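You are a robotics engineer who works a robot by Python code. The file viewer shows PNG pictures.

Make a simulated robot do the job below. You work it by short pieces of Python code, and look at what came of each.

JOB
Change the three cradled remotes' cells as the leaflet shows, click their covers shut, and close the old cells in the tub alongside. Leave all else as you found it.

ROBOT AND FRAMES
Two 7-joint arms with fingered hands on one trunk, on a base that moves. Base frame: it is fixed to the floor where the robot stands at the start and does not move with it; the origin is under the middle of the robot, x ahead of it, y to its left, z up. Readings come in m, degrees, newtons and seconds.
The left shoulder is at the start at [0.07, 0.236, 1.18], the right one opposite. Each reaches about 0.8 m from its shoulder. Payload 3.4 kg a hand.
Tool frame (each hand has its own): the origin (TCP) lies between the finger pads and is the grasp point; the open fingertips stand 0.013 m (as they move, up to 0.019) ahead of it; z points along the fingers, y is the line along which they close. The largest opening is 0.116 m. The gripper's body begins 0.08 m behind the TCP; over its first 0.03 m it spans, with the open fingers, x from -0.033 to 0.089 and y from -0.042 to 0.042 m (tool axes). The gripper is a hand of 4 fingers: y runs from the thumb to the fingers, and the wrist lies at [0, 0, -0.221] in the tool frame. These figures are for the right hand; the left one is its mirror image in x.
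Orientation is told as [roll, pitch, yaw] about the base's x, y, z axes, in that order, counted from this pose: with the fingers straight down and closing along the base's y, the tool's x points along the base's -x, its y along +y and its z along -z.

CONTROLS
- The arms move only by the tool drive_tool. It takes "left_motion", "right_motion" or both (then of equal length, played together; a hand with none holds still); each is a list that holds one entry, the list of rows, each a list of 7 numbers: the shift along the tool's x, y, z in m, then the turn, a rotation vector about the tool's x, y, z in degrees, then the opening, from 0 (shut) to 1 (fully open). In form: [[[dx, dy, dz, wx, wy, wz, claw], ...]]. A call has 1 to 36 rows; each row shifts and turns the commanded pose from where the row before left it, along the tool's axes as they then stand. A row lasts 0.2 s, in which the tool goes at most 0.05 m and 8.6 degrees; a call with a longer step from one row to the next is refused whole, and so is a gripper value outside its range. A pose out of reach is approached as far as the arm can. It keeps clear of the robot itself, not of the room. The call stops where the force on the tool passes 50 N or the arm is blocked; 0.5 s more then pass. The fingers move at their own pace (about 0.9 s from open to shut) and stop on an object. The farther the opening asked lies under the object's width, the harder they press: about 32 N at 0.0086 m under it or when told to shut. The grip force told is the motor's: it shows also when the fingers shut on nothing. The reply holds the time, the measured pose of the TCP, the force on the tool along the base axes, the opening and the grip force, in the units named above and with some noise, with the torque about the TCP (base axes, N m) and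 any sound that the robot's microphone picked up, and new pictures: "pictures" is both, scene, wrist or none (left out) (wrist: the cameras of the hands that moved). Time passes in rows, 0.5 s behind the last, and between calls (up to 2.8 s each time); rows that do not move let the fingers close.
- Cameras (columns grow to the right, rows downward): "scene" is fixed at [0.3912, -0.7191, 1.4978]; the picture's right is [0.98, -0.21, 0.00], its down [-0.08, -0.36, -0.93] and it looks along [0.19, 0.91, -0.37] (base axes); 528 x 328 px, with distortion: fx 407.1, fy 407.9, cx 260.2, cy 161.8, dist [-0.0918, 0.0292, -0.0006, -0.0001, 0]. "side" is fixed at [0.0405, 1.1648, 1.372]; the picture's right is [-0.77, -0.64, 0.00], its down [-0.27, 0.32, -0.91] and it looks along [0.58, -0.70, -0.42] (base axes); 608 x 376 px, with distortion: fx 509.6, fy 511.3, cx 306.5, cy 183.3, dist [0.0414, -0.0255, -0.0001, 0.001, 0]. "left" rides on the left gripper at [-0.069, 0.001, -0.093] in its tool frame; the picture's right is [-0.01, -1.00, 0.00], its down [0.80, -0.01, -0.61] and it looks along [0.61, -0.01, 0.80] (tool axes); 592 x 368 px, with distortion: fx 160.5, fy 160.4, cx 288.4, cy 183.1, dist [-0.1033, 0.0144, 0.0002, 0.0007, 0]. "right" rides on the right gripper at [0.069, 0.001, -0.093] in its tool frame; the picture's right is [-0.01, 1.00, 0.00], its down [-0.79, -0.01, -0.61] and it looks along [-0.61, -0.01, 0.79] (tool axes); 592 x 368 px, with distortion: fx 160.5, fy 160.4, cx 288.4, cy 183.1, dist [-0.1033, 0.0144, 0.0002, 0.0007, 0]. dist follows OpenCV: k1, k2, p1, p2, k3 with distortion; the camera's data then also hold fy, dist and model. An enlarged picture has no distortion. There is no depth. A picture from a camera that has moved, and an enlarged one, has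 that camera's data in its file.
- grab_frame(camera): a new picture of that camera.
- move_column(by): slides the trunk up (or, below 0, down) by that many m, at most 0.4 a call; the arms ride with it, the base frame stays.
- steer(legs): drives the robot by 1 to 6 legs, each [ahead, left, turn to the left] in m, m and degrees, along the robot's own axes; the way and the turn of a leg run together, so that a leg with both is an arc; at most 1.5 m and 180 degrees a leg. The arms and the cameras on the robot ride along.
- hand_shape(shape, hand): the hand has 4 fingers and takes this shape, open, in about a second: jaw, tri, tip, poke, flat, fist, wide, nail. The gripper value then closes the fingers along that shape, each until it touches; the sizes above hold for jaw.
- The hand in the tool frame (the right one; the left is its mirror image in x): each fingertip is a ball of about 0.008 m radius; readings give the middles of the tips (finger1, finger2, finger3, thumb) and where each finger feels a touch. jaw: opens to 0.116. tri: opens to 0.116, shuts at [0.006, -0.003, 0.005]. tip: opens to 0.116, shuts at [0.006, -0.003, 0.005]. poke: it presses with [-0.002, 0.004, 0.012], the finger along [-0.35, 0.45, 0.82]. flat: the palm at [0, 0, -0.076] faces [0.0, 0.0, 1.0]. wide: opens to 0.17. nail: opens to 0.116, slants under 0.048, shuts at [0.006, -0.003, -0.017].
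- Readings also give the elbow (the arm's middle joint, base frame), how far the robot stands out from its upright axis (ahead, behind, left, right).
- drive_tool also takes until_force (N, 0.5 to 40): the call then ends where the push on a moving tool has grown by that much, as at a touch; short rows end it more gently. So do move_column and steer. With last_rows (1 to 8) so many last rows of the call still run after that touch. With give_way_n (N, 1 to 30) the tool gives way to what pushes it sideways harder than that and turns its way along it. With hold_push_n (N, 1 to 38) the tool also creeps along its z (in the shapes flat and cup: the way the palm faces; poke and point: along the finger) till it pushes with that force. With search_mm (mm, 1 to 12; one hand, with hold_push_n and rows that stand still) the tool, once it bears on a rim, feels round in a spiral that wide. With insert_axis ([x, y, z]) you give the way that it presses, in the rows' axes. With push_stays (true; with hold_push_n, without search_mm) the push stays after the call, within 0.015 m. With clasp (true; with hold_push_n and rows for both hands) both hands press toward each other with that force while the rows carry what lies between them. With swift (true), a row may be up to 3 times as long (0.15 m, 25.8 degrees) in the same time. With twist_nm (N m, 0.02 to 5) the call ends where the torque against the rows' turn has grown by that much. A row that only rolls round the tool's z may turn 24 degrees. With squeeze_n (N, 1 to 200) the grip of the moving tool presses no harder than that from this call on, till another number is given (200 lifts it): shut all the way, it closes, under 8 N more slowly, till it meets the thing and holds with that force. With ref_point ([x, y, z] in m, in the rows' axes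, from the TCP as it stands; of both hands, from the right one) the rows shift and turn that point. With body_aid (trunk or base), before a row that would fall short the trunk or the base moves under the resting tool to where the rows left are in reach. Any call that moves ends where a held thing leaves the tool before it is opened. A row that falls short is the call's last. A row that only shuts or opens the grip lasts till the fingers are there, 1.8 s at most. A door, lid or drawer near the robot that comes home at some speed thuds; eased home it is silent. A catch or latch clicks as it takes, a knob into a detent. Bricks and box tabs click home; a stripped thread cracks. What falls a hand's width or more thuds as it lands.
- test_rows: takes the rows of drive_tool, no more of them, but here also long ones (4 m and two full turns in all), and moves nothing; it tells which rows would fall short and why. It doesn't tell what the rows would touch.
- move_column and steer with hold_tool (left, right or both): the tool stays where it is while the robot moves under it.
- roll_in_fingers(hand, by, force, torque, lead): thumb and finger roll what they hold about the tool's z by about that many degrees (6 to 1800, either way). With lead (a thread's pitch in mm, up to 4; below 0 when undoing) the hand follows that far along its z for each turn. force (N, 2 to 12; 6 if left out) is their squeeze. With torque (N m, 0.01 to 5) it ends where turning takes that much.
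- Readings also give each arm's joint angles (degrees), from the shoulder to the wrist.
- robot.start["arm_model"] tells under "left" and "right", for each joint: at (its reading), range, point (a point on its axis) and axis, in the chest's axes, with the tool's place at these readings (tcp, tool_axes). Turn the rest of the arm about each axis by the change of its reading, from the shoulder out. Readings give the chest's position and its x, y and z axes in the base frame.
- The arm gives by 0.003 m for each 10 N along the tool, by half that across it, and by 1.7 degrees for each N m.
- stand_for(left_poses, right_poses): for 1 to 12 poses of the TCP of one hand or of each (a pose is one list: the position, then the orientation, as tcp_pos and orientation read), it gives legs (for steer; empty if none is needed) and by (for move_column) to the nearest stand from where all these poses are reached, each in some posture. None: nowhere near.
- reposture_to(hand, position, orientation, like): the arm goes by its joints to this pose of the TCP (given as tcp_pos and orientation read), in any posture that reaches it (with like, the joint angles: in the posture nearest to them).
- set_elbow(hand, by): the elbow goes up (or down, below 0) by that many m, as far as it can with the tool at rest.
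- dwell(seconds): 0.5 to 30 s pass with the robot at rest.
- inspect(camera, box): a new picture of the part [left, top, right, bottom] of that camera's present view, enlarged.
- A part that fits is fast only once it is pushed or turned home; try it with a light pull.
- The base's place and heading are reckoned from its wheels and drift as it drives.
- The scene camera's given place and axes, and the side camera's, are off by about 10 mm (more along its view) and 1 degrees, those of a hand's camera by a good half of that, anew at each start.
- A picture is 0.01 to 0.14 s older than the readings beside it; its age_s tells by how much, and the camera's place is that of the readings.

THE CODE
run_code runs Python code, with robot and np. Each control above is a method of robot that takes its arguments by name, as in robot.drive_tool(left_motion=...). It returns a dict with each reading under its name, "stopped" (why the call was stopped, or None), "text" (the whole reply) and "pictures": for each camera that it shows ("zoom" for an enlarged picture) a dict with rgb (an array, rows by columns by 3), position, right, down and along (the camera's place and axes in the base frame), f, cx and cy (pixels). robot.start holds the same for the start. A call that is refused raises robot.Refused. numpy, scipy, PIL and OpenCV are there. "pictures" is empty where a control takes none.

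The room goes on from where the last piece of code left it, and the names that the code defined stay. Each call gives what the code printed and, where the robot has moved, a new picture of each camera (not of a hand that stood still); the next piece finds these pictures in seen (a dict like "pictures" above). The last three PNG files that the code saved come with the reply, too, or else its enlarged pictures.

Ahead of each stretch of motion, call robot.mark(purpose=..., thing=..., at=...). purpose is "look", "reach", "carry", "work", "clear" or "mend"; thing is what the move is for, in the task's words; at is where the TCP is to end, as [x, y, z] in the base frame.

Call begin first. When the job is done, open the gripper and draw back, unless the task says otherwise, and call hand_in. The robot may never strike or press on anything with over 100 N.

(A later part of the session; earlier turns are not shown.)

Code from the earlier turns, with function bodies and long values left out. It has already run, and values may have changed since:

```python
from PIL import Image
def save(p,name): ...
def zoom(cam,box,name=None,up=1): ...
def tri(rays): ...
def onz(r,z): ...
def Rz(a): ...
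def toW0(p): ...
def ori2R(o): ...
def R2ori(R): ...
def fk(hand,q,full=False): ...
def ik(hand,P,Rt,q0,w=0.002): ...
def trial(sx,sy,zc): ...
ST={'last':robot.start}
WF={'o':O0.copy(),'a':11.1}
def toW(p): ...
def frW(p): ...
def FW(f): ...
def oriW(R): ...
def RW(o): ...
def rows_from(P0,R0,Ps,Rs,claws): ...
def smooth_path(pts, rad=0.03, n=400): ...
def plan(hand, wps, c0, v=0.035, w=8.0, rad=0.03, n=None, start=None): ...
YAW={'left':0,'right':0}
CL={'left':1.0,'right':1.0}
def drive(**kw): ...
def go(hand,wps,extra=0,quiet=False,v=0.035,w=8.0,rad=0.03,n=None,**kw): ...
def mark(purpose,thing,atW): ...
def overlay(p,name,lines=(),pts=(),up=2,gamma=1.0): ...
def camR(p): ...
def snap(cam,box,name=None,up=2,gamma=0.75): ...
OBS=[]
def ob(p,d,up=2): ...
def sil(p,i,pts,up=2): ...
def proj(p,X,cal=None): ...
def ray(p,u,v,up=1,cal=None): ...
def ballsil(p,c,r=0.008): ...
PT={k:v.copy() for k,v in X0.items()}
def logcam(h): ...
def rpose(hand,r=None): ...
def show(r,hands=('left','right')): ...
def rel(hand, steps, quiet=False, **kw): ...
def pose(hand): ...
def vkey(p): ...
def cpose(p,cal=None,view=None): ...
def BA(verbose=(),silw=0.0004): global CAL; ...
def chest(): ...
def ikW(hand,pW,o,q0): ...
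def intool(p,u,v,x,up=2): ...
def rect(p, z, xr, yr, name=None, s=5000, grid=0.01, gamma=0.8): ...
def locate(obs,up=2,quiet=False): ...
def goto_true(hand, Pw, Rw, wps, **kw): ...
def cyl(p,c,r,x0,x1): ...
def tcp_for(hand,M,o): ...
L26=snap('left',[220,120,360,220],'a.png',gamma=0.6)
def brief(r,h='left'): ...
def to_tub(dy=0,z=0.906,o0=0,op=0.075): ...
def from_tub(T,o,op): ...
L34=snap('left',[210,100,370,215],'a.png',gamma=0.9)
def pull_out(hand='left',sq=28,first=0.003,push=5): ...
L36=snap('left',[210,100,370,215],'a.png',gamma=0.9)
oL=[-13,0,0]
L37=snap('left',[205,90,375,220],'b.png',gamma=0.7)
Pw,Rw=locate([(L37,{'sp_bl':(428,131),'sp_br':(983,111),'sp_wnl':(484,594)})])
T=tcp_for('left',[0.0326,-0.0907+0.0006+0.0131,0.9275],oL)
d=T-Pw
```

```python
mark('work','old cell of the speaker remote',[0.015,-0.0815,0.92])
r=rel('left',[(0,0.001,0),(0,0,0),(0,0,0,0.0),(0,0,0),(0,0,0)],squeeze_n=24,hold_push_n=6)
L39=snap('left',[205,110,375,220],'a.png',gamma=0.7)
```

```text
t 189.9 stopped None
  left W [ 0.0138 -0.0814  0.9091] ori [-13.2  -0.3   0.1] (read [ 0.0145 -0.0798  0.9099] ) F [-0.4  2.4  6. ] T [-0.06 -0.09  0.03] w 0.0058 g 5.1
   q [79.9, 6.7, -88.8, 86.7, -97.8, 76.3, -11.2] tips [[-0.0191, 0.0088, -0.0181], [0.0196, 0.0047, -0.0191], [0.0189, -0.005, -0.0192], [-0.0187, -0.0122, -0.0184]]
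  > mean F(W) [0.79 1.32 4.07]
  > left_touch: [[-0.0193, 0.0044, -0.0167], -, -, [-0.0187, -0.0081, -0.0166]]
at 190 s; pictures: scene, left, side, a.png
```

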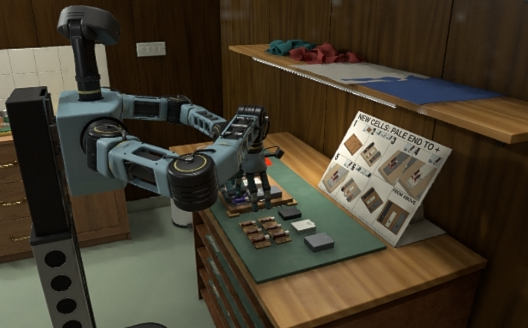

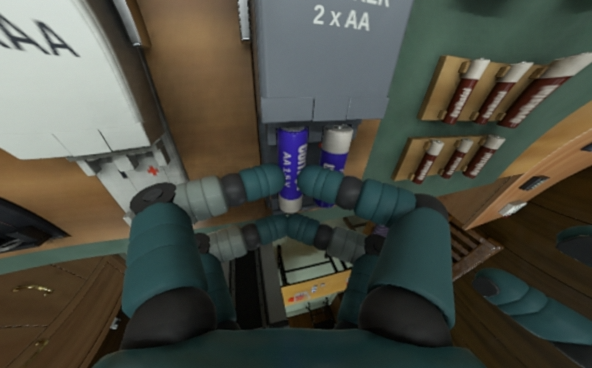

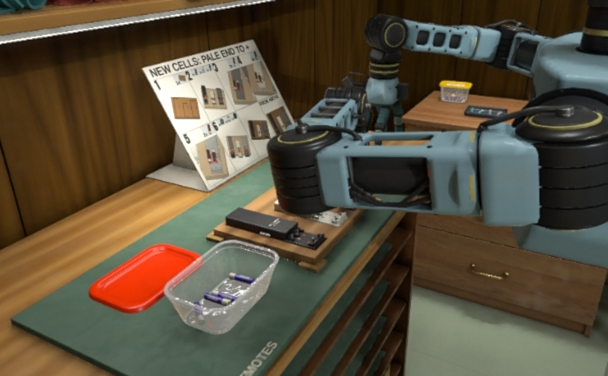

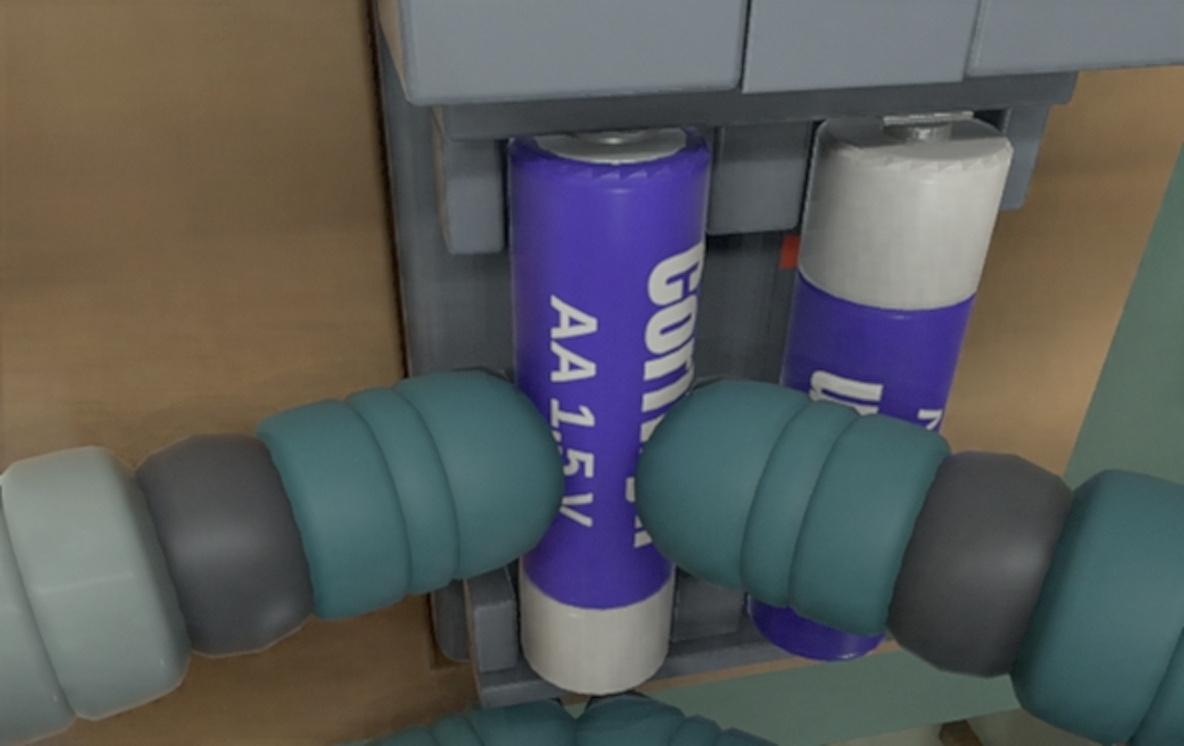

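```python
def ease(hand,sq,first):
    r=rel(hand,[(0,0,first/3)]*3+[(0,0,0.0001)]*3,quiet=True); brief(r,hand)
    for i in range(7):
        if r['stopped'] or 'pop' in r['text']: return r
        if r[hand+'_grasp_force']>0.85*sq: break
        r=rel(hand,[(0,0,0.00015 if r[hand+'_grasp_force']<7 else 0.00002)]*4,quiet=True); brief(r,hand)
    st=[(0,0,0.0004)]*14
    for i in range(4):
        if r['stopped'] or 'pop' in r['text']: return r
        r=rel(hand,st,quiet=True); brief(r,hand); st=[(0,0,0.0004)]*6
    return r
r=ease('left',24,0.0022)
L40=snap('left',[205,100,375,220],'a.png',gamma=0.7)
```

```text
t 191.3 [ 0.0132 -0.0811  0.9095] F [1.3 1.2 2.9] w 0.0058 g 5.2 [[-0.0186, 0.0054, -0.0147], None, None, [-0.0191, -0.0076, -0.0161]] None []
  t 192.4 [ 0.0131 -0.0811  0.91  ] F [1.8 1.5 1.6] w 0.0058 g 5.2 [[-0.019, 0.0048, -0.0141], None, None, [-0.0192, -0.0068, -0.0146]] None []
  t 193.3 [ 0.0145 -0.0826  0.9101] F [-0.   0.9  2. ] w 0.0055 g 4.5 [[-0.019, 0.0048, -0.015], None, None, [-0.0186, -0.0064, -0.0151]] None []
  t 194.3 [ 0.0145 -0.0826  0.9103] F [0.2 2.  1.2] w 0.0055 g 4.9 [[-0.0189, 0.0054, -0.0144], None, None, [-0.018, -0.0078, -0.0149]] None []
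  t 195.2 [ 0.0144 -0.0828  0.9123] F [-1.   1.9  1.1] w 0.0053 g 4.9 [[-0.0193, 0.0052, -0.0145], None, None, [-0.0186, -0.0071, -0.0139]] None []
  t 196.1 [ 0.0144 -0.0828  0.9123] F [-1.4  2.   1.4] w 0.0053 g 4.8 [[-0.0189, 0.0053, -0.0142], None, None, [-0.0189, -0.0074, -0.0141]] None []
  t 197.1 [ 0.0144 -0.0828  0.9124] F [-0.3  2.2  0.1] w 0.0049 g 4.8 [[-0.0194, 0.0052, -0.0143], None, None, [-0.0186, -0.0069, -0.0144]] None []
  t 198.5 [ 0.0131 -0.0816  0.913 ] F [ 0.7  0.4 -0.3] w 0.004 g 5.8 [[-0.0182, 0.0035, -0.0122], None, None, [-0.0191, -0.0081, -0.0124]] None []
  t 201.5 [ 0.0134 -0.0817  0.917 ] F [-1.8  1.4 -3.5] w 0.0018 g 23.9 [[-0.0181, 0.0044, -0.0091], None, None, [-0.0192, -0.007, -0.0102]] None []
  t 202.9 [ 0.0146 -0.0827  0.9212] F [ 0.1  0.5 -0.3] w 0.0019 g 23.8 [[-0.0192, 0.0048, -0.009], None, None, [-0.0189, -0.0077, -0.0109]] None ['heard: pop']
at 203 s; pictures: scene, left, side, a.png
```

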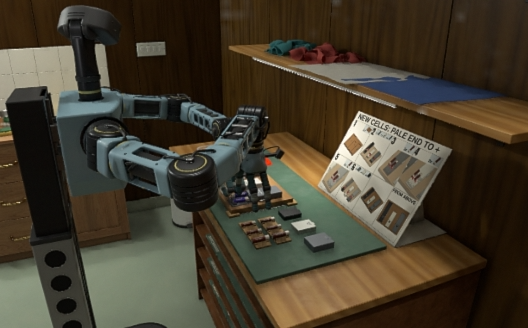

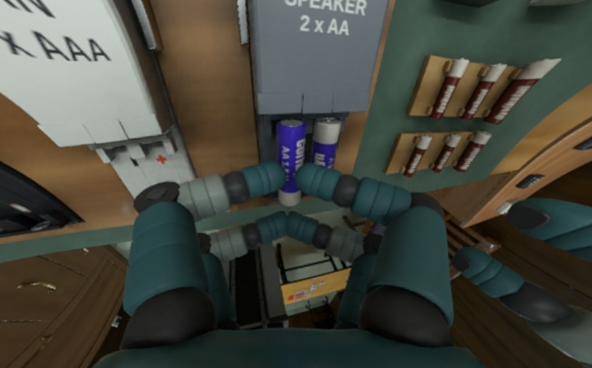

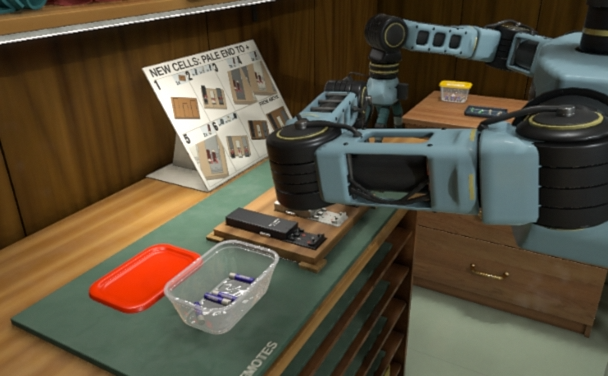

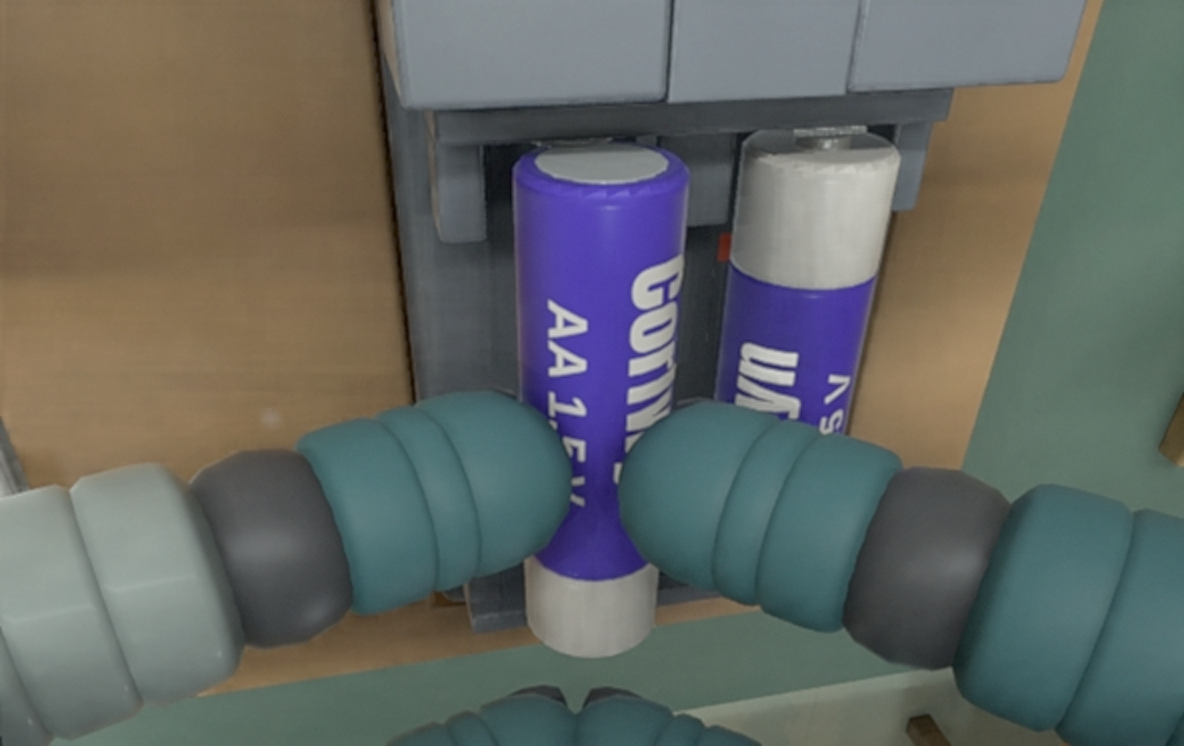

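```python
print('AA',intool(L40,603,164,-0.0435),'AAA1',intool(L26,603,80,-0.0415),'AAA3',intool(L34,596,205,-0.0405),'deep',intool(L36,606,228,-0.040))
print('seated ref',intool(L39,611,146,-0.0435))
```

```text
AA [-0.0435 -0.0013 -0.0065] AAA1 [-0.0415 -0.0012 -0.0092] AAA3 [-0.0405 -0.0009 -0.0057] deep [-0.04   -0.0016 -0.0095]
seated ref [-0.0435 -0.0017 -0.015 ]
at 203 s; pictures: none, as the robot has not moved
```

```python
mark('carry','old cell to the tub',[0.0555,0.262,0.912])
r=rel('left',[(0,0.0005,0.003),(0,0.001,0.005),(0,0.002,0.007)],squeeze_n=8); 
assert r['stopped'] is None and r['left_touch'][0] and r['left_touch'][3]
def to_tub(dy=0,z=0.906,o0=0,op=0.075,x=0.0555):
    P,R=pose('left'); p=toW(P)
    mark('carry','old cell to the tub',[x,0.2775+dy,z])
    r=go('left',[([p[0]+0.002,p[1]+0.01,0.955],o0,0),([x-0.02,0.15,0.972],0,0),([x,0.2765+dy,0.975],0,0),([x,0.2765+dy,z],0,0)],v=0.04,rad=0.035,quiet=True); brief(r)
    assert r['stopped'] is None
    mark('clear','old cell in the tub',[0.0565,0.2775,0.98])
    r=rel('left',[(0,0,0,op),(0,0,0,op)],quiet=True); brief(r)
    return snap('left',[150,60,430,240],'a.png',gamma=0.7)
to_tub(-0.014,0.912,[-10,0,0],op=0.11,x=0.053)
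```

```text
t 203.9 stopped None
  left W [ 0.0143 -0.079   0.9346] ori [-13.2  -0.1   0. ] (read [ 0.0144 -0.0784  0.9354] ) F [-0.8  0.8  0.5] T [-0.04  0.03 -0.02] w 0.0019 g 8.6
   q [82.2, 7.6, -86.7, 88.2, -95.6, 78.9, -10.8] tips [[-0.0187, 0.0082, -0.0167], [0.0193, 0.0065, -0.018], [0.0193, -0.0052, -0.0182], [-0.0191, -0.0122, -0.0171]]
  > left_touch: [[-0.0186, 0.0046, -0.0087], -, -, [-0.0192, -0.008, -0.0096]]
  t 206.8 [0.0533 0.264  0.9148] F [-0.7  0.8 -1.5] w 0.0019 g 7.9 [[-0.0139, 0.0042, -0.0094], None, None, [-0.0146, -0.0084, -0.0094]] None []
  t 208.5 [0.0535 0.2642 0.9151] F [-0.2 -0.5  0.3] w 0.0126 g 0.0 None None []
at 209 s; pictures: scene, left, side, a.png
```

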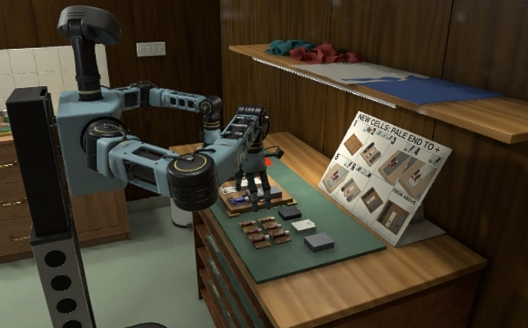

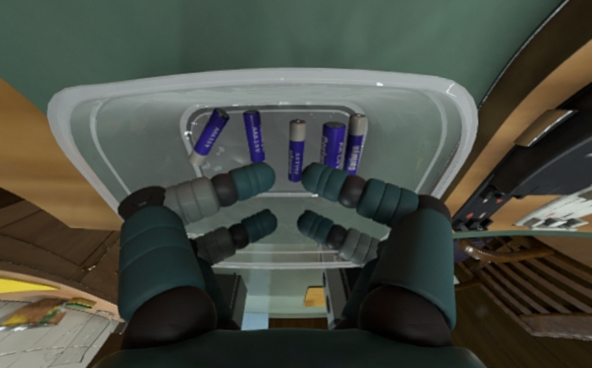

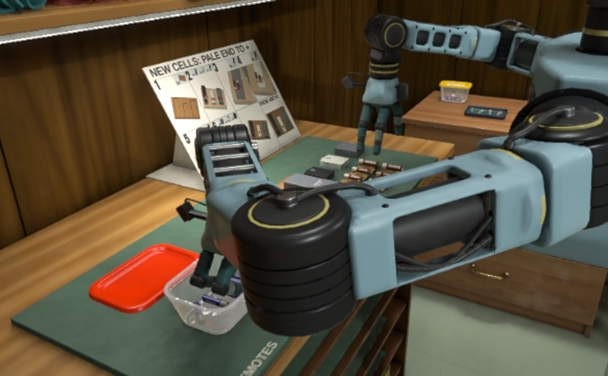

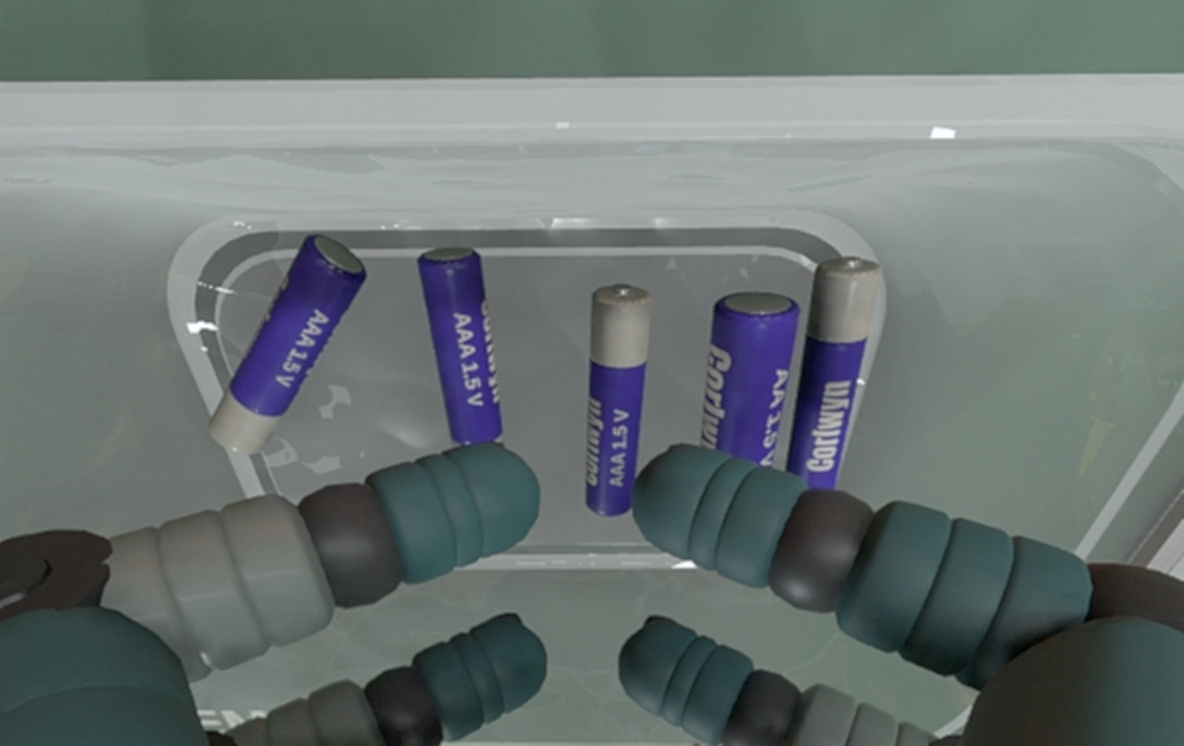

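```python
FAR={'right':np.array([-0.019,0,-0.018])}   # the pair away from the right hand's camera
def tcpR(M,o):
    R=Rz(WF['a']).T@RW(o); return np.array(M)-R@FAR['right']
def go2(wl,wr,v=0.04,rad=0.04,**kw):
    a,_=plan('left',wl,CL['left'],v,8.0,rad); b,_=plan('right',wr,CL['right'],v,8.0,rad); n=max(len(a),len(b))
    a,Qa=plan('left',wl,CL['left'],v,8.0,rad,n); b,Qb=plan('right',wr,CL['right'],v,8.0,rad,n)
    YAW['left']=Qa[-1,5];YAW['right']=Qb[-1,5]
    r=drive(left_motion=[a],right_motion=[b],**kw); show(r); return r
print(YAW)
TR=tcpR([0.072,-0.261,0.9085],-180); print(TR)
mark('reach','new cell for the television remote',TR)
r=robot.hand_shape(shape='nail',hand='right'); ST['last'].update(r); CL['right']=1.0
r=go('right',[([0.07,-0.258,0.975],-180,0.3),(TR+[0,0,0.035],-180,0.1)],n=7,quiet=True); brief(r,'right')
T=tcp_for('left',[0.0326,-0.1022,0.925],0)
mark('reach','second old cell of the speaker remote',T)
r=from_tub(T+[-0.001,0,0.02],0,0.11)
L41=snap('left',[205,90,375,220],'a.png',gamma=0.7)
R2=snap('right',[200,130,380,290],'b.png',gamma=0.8)
```

```text
{'left': np.float64(0.04563026293474968), 'right': np.float64(-179.92000191389013)}
[ 0.091  -0.261   0.8905]
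  t 211.4 [ 0.0899 -0.2615  0.925 ] F [0.2 0.1 0.6] w 0.0138 g 9.7 None None []
t 215.2 stopped None
  left W [ 0.0133 -0.106   0.9274] ori [-0.  -0.1  0.1] (read [ 0.0138 -0.1057  0.9279] ) F [ 0.6 -0.8  0.1] T [-0.03 -0.01  0.  ] w 0.0127 g 0.0
   q [85.6, -8.7, -90.8, 70.5, -94.3, 88.2, -11.7] tips [[-0.0192, 0.0133, -0.0171], [0.0183, 0.014, -0.0166], [0.0195, -0.0142, -0.0173], [-0.0192, -0.0149, -0.0179]]
at 215 s; pictures: scene, right, left, side, a.png, b.png
```

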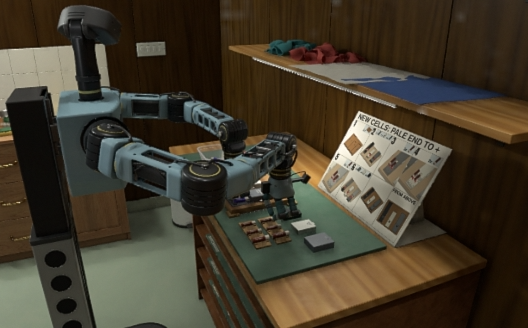

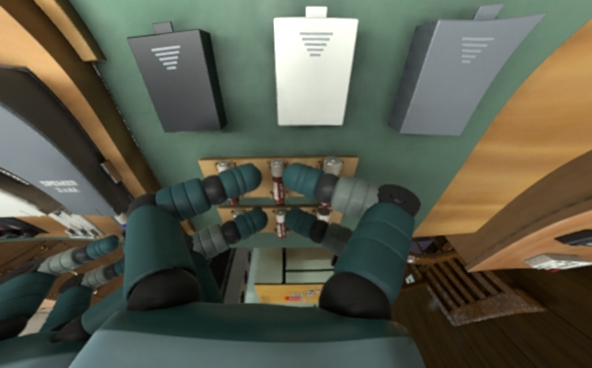

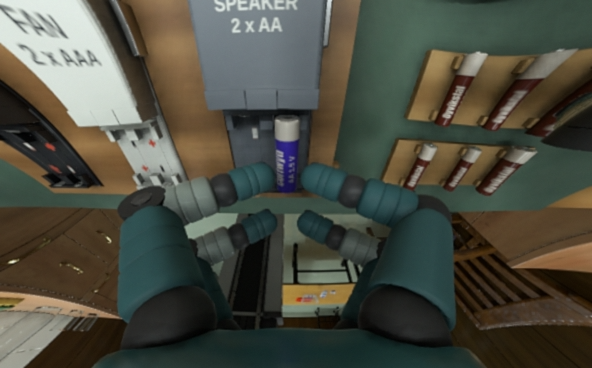

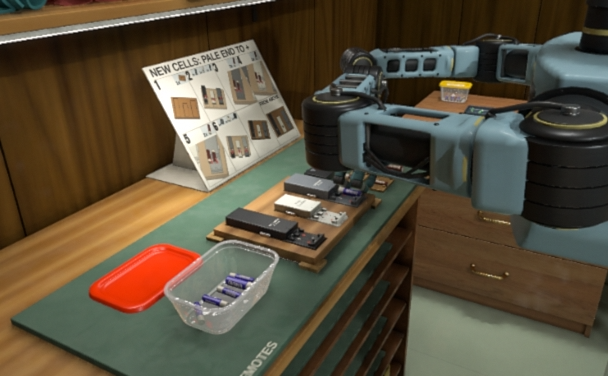

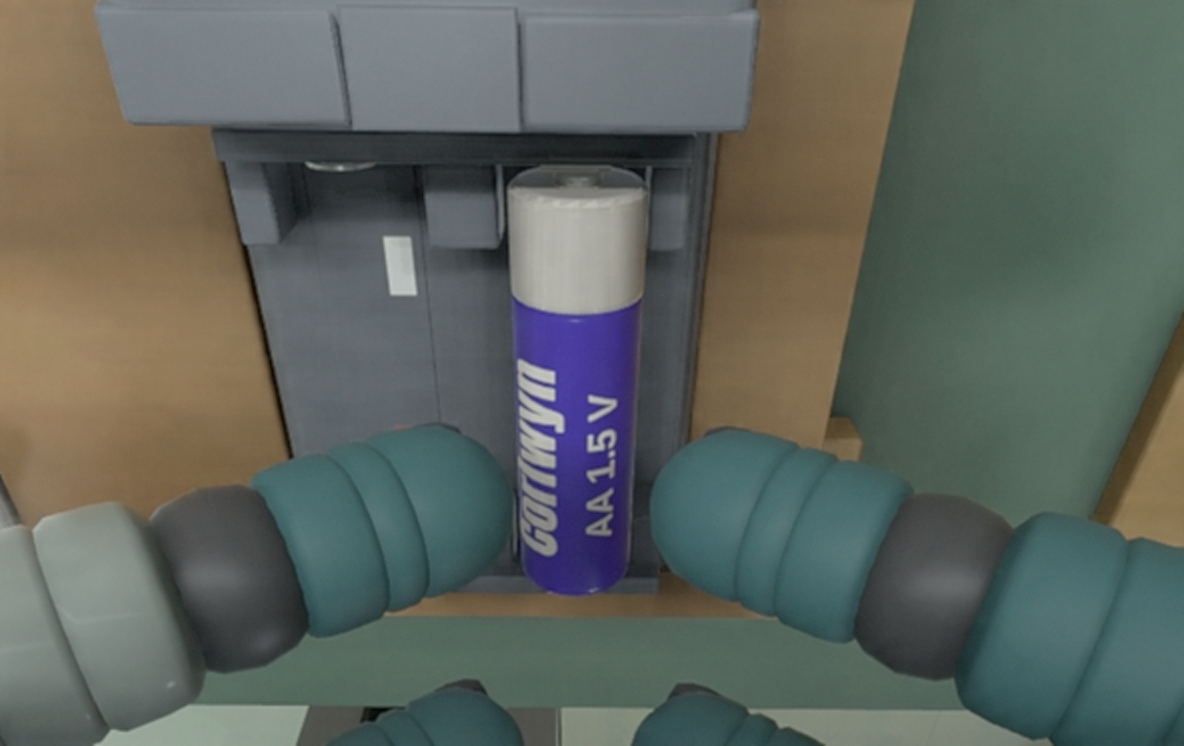

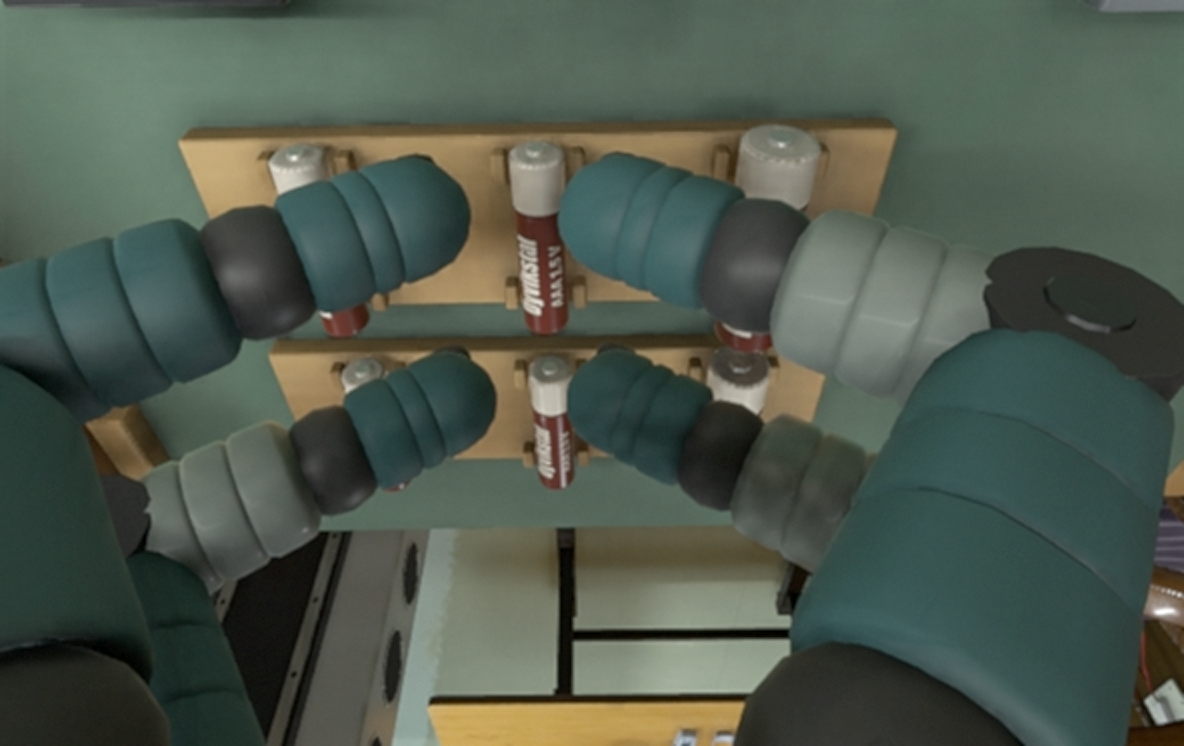

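```python
Pw,Rw=locate([(L41,{'sp_bl':(125,122),'sp_br':(747,130),'sp_Rp':(578,181),'sp_wnr':(658,593)})])
T=tcp_for('left',[0.0326,-0.1023,0.925],0); d=T-Pw; print(d)
r=rel('left',[(d[0]*0.6,d[1]*0.6,-0.007),(d[0]*0.4,d[1]*0.4,-0.007),(0,0,-0.004)]+[(0,0,-0.0015)]*7,until_force=6)
mark('work','second old cell of the speaker remote',[0.0136,-0.1023,0.92])
r=pull_out(sq=24)
L42=snap('left',[205,100,375,220],'a.png',gamma=0.7)
```

```text
shift mm [0.32 3.03 1.91] rot [ 0.03 -0.07  0.14] res [-0.9  0.6 -0.4 -0.   0.9  0.1  0.7 -1.1] 
 true tcp [ 0.0131 -0.1032  0.9288] ori [ 0.07 -0.22  0.14]
[ 0.0005  0.0009 -0.0218]
t 217.4 stopped stopped in row 8 (left hand): the force on the tool changed by as much as was asked; the commanded pose now lies on the row's line, as far along as the tool got
  left W [ 0.0146 -0.1028  0.9062] ori [ 0. -0. -0.] (read [ 0.0153 -0.1023  0.9064] ) F [-1.1 -1.8  3. ] T [ 0.02 -0.04 -0.06] w 0.0123 g 0.0
   q [83.8, -8.5, -92.5, 70.0, -95.5, 86.2, -12.1] tips [[-0.0189, 0.0147, -0.0178], [0.019, 0.0157, -0.0168], [0.0194, -0.0146, -0.0176], [-0.0181, -0.0146, -0.0168]]
  > left_touch: [-, -, -, [-0.0178, -0.0086, -0.0134]]
  > stopped in row 8 (left hand): the force on the tool changed by as much as was asked; the commanded pose now lies on the row's line, as far along as the tool got
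  t 219.9 [ 0.0142 -0.1021  0.9049] F [0.2 0.7 4.8] w 0.007 g 23.8 [[-0.0191, 0.0043, -0.018], None, None, [-0.0194, -0.0083, -0.0178]] None []
  t 223.2 [ 0.0138 -0.1027  0.9124] F [-0.3 -0.7  0.2] w 0.0069 g 23.9 [[-0.0196, 0.0052, -0.0169], None, None, [-0.0189, -0.0084, -0.0187]] None ['heard: pop']
at 223 s; pictures: scene, left, side, a.png
```

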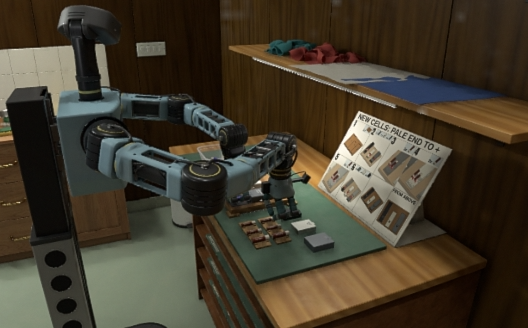

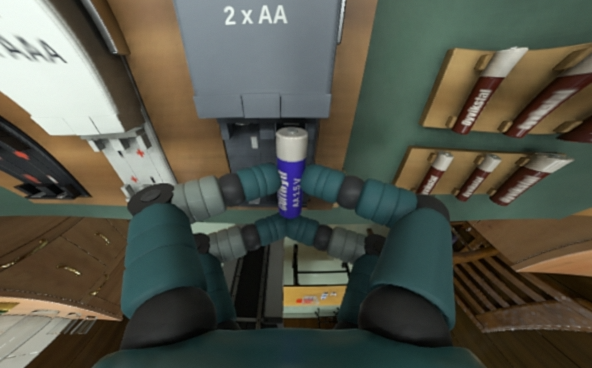

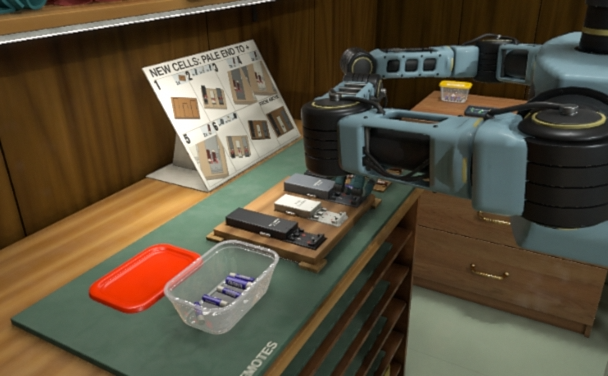

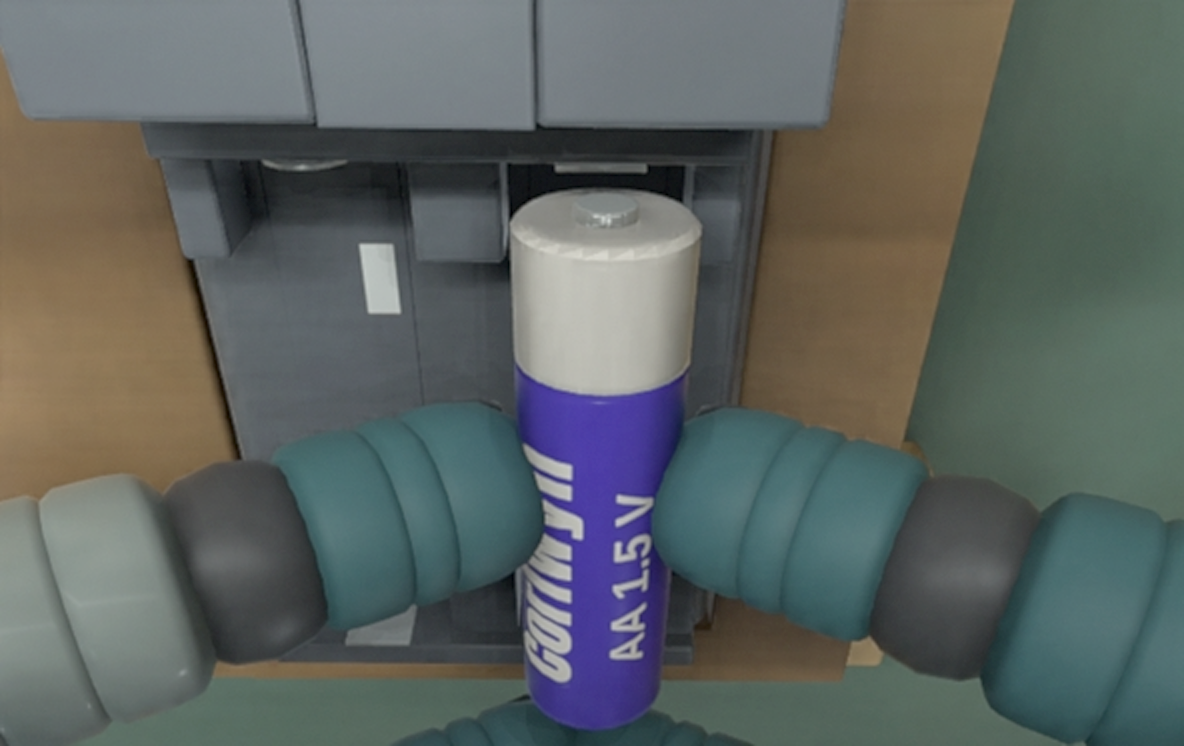

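```python
to_tub(0.002,0.908,0,op=0.11,x=0.053)
mark('clear','old cells in the tub',[0.11,0.29,1.02])
r=go('left',[([0.054,0.279,0.985],0,0.11),([0.07,0.283,1.015],15,0.3),([0.11,0.29,1.025],90,1.0)],v=0.04,rad=0.03)
L43=snap('left',[130,0,450,200],'b.png',gamma=0.8); L44=snap('left',[200,170,380,290],'c.png',gamma=0.7)
```

```text
t 224.8 [0.0239 0.0216 0.9655] F [-1.3 -1.4 -0.1] w 0.0 g 14.5 None stopped in row 7 (left hand): the held thing left the tool; the commanded pose is now the measured one []
Traceback (most recent call last):
  File "code79", line 2, in <module>
    to_tub(0.002,0.908,0,op=0.11,x=0.053)
    ~~~~~~^^^^^^^^^^^^^^^^^^^^^^^^^^^^^^^
  File "code76", line 9, in to_tub
    assert r['stopped'] is None
           ^^^^^^^^^^^^^^^^^^^^
AssertionError
at 225 s; pictures: scene, left, side
```

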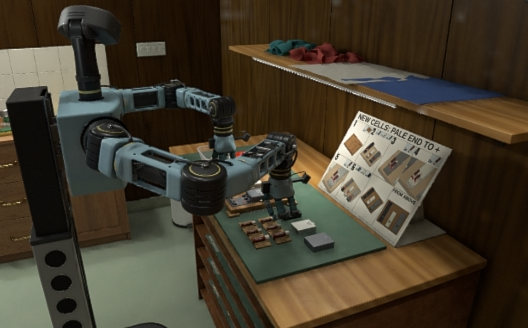

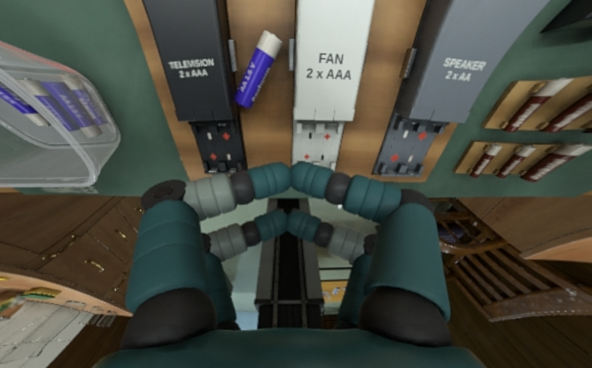

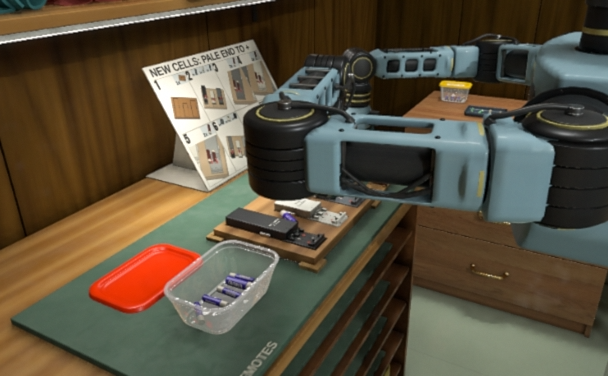

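```python
r=robot.dwell(seconds=1.0); ST['last'].update(r); show(r,('left',))
L45=snap('left',[150,0,380,150],'a.png',gamma=0.7)
snap('side',[250,185,350,250],'b.png',gamma=0.7)
Image.fromarray(rect(L45,0.9212,(0.0,0.17),(-0.03,0.12),s=5000,grid=0.01)).save('c.png')
```

```text
t 225.8 stopped None
  left W [0.0232 0.0219 0.9658] ori [-0.4 -0.4 -0.2] (read [0.0225 0.0227 0.967 ] ) F [-0.6  0.7  0.9] T [-0.01  0.02  0.  ] w 0.0 g 23.6
   q [88.7, 17.6, -87.4, 95.7, -91.6, 91.7, -13.0] tips [[-0.0186, 0.0033, -0.0191], [0.0188, 0.0056, -0.0167], [0.0188, -0.0053, -0.0185], [-0.0188, -0.0067, -0.018]]
  > mean F(W) [-0.14  0.06  0.1 ]
at 226 s; pictures: scene, side, a.png, b.png, c.png
```

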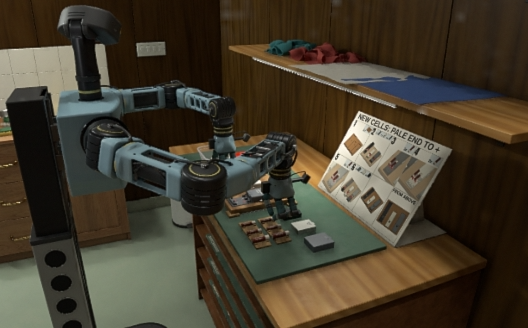

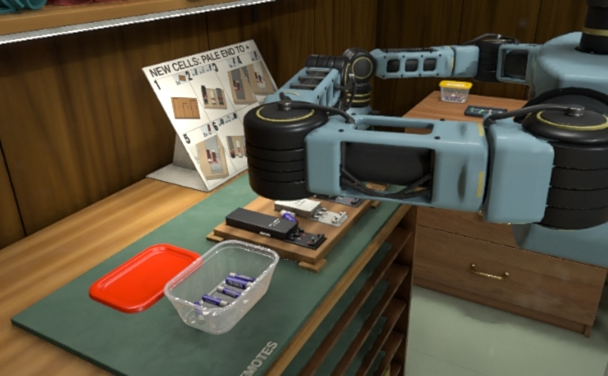

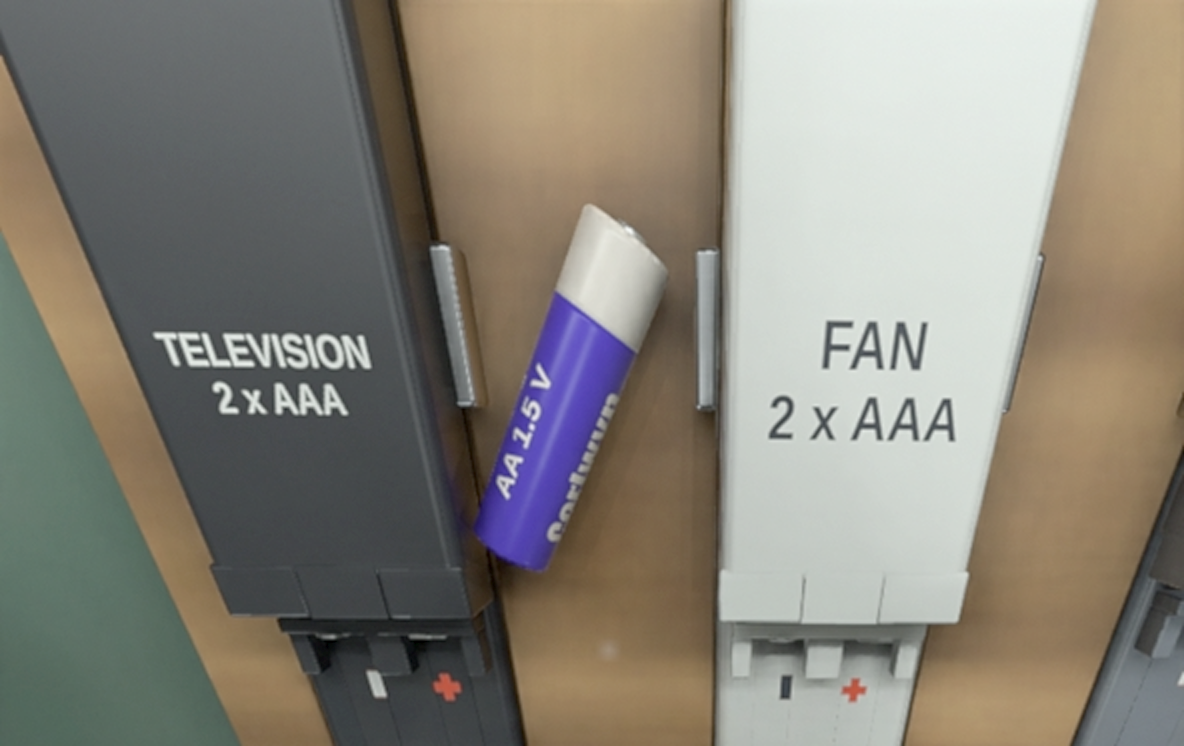

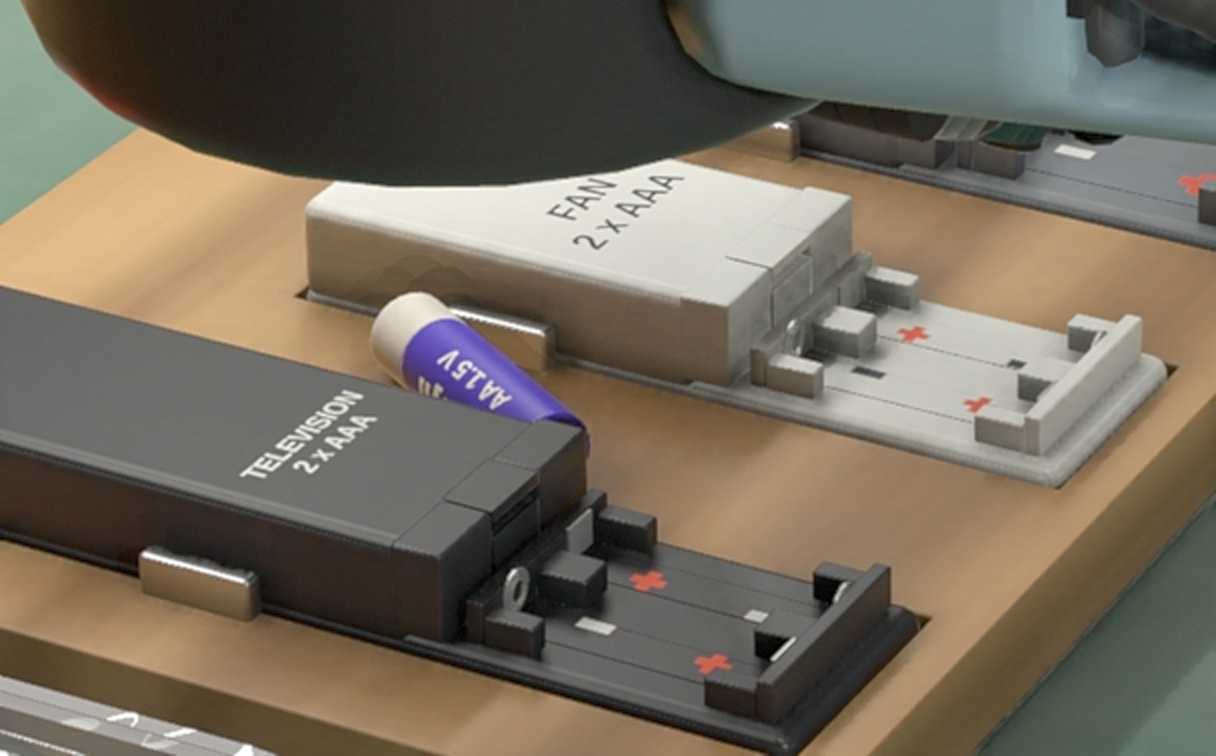

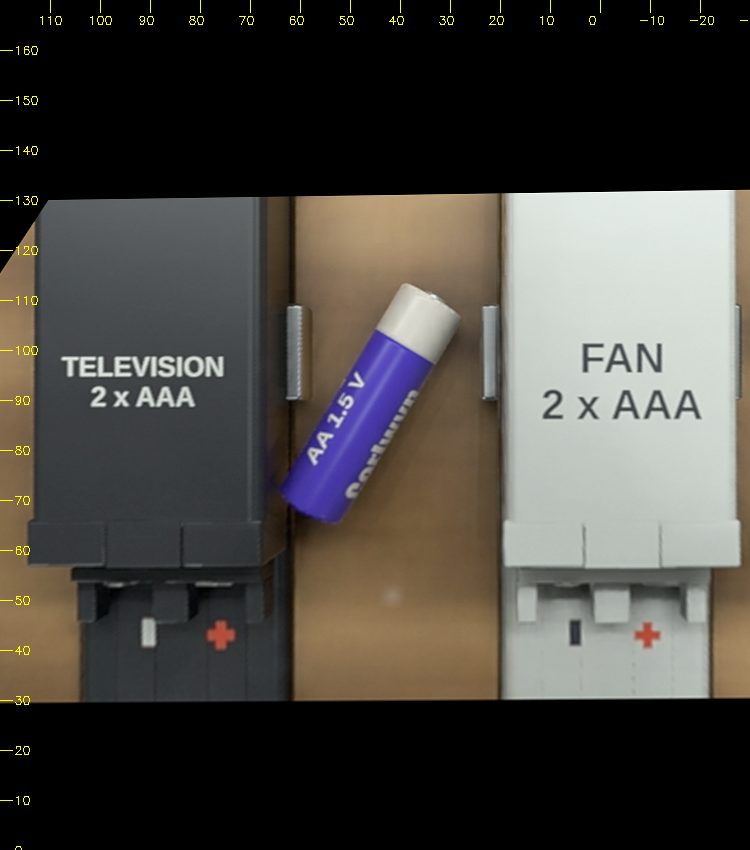

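```python
Pw,Rw=locate([(L45,{'tv_bl':(228,614),'tv_br':(470,618),'fan_bl':(721,622),'fan_br':(961,623)})])
e1=toW(onz(ray(L45,628,236,2),0.9212)); e2=toW(onz(ray(L45,510,553,2),0.9212)); print(e1,e2,np.linalg.norm(e1-e2),np.degrees(np.arctan2(*(e1-e2)[[1,0]])))
Cc=(e1+e2)/2; print(Cc)
T=tcp_for('left',[Cc[0],Cc[1],0.944],0)
mark('mend','dropped old cell',T)
r=goto_true('left',Pw,Rw,[(T+[-0.005,-0.003,0.018],0,0),(T,0,0)],v=0.025,squeeze_n=4)
L46=snap('left',[190,90,390,225],'a.png',gamma=0.7)
```

```text
shift mm [-1.03  2.37  1.13] rot [ 0.04 -0.    0.04] res [-0.3  0.8  0.1 -0.5  0.2 -0.4 -0.2  0.2] 
 true tcp [0.023  0.0235 0.9657] ori [-0.42 -0.35 -0.05]
[0.1093 0.036  0.9212] [0.0671 0.0608 0.9212] 0.04897289051745321 -30.477910200643034
[0.0882 0.0484 0.9212]
t 227.4 stopped None
  left W [0.0711 0.0455 0.9264] ori [ 0.1 -0.1 -0. ] (read [0.0718 0.0462 0.9266] ) F [0.2 0.7 0.5] T [-0.04  0.01  0.  ] w 0.0 g 4.6
   q [85.5, 17.9, -90.0, 85.9, -94.5, 88.2, -22.8] tips [[-0.019, 0.0034, -0.0194], [0.0195, 0.0064, -0.0157], [0.0187, -0.0058, -0.0169], [-0.0186, -0.008, -0.0171]]
at 227 s; pictures: scene, left, side, a.png
```

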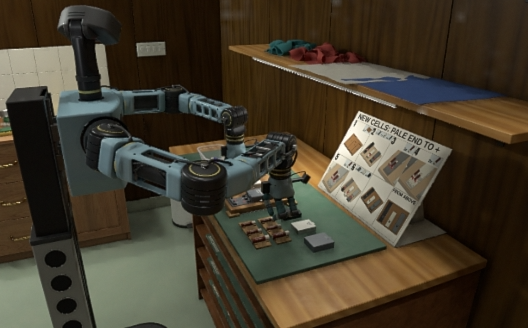

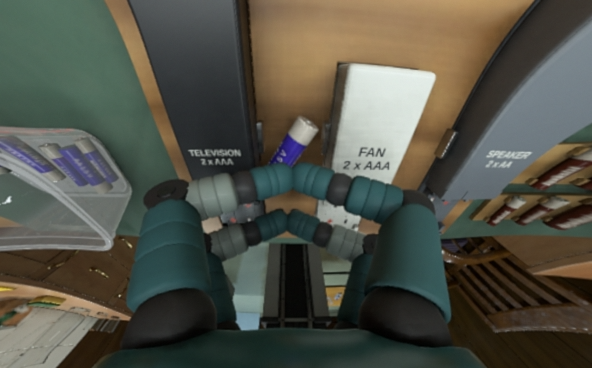

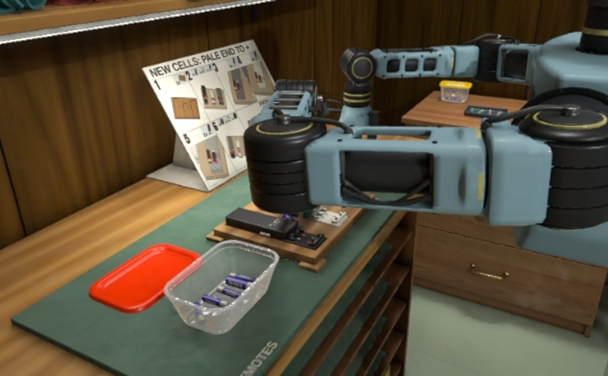

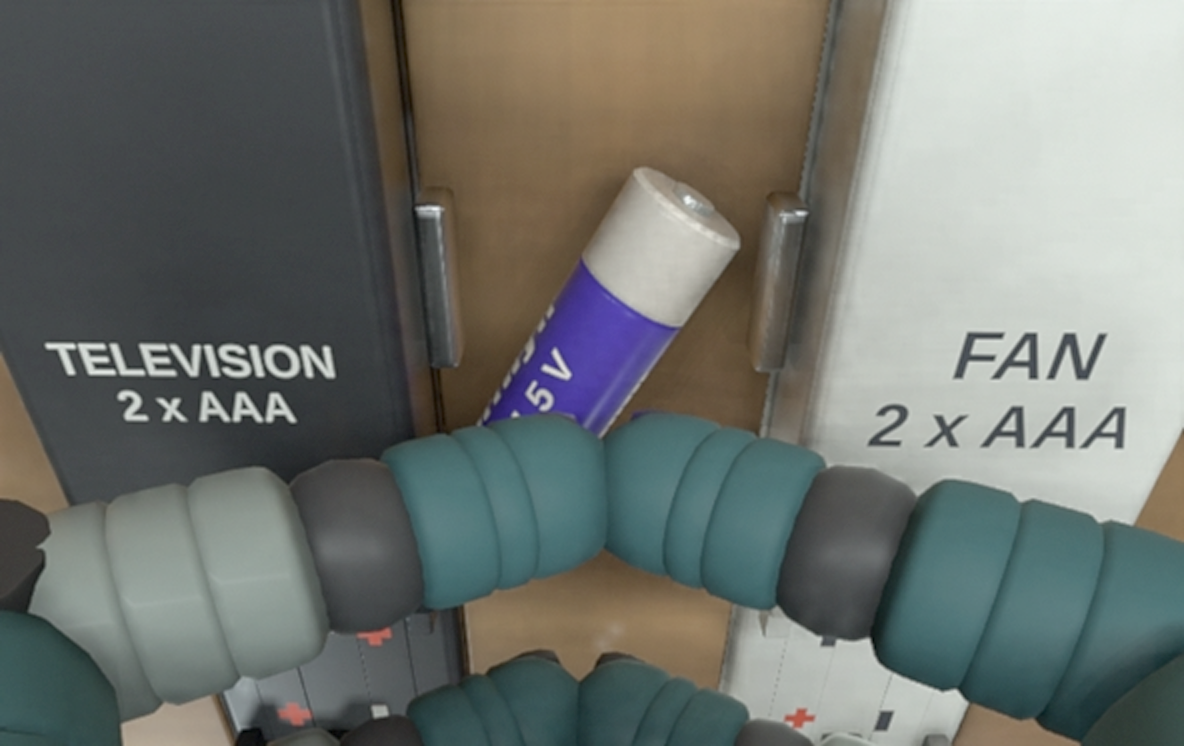

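```python
print(toW(onz(ray(L46,690,202,2),0.9212))+[0,0.002,0])
r=rel('left',[(-0.0015,0.0025,-0.002),(-0.001,0.002,-0.002)]+[(0,0,-0.0012)]*9,until_force=1.8)
L47=snap('left',[190,90,390,225],'a.png',gamma=0.7)
```

```text
[0.1111 0.0356 0.9212]
t 229.6 stopped stopped in row 8 (left hand): the force on the tool changed by as much as was asked; the commanded pose now lies on the row's line, as far along as the tool got
  left W [0.0691 0.0523 0.9185] ori [ 0.1 -0.1 -0. ] (read [0.0695 0.0536 0.92  ] ) F [-0.8  0.2 -0.8] T [ 0.    0.01 -0.03] w 0.0 g 4.5
   q [84.8, 19.1, -90.5, 87.0, -95.2, 87.4, -22.9] tips [[-0.019, 0.0034, -0.0194], [0.0195, 0.0064, -0.0157], [0.0187, -0.0058, -0.0169], [-0.0186, -0.008, -0.0171]]
  > stopped in row 8 (left hand): the force on the tool changed by as much as was asked; the commanded pose now lies on the row's line, as far along as the tool got
at 230 s; pictures: scene, left, side, a.png
```

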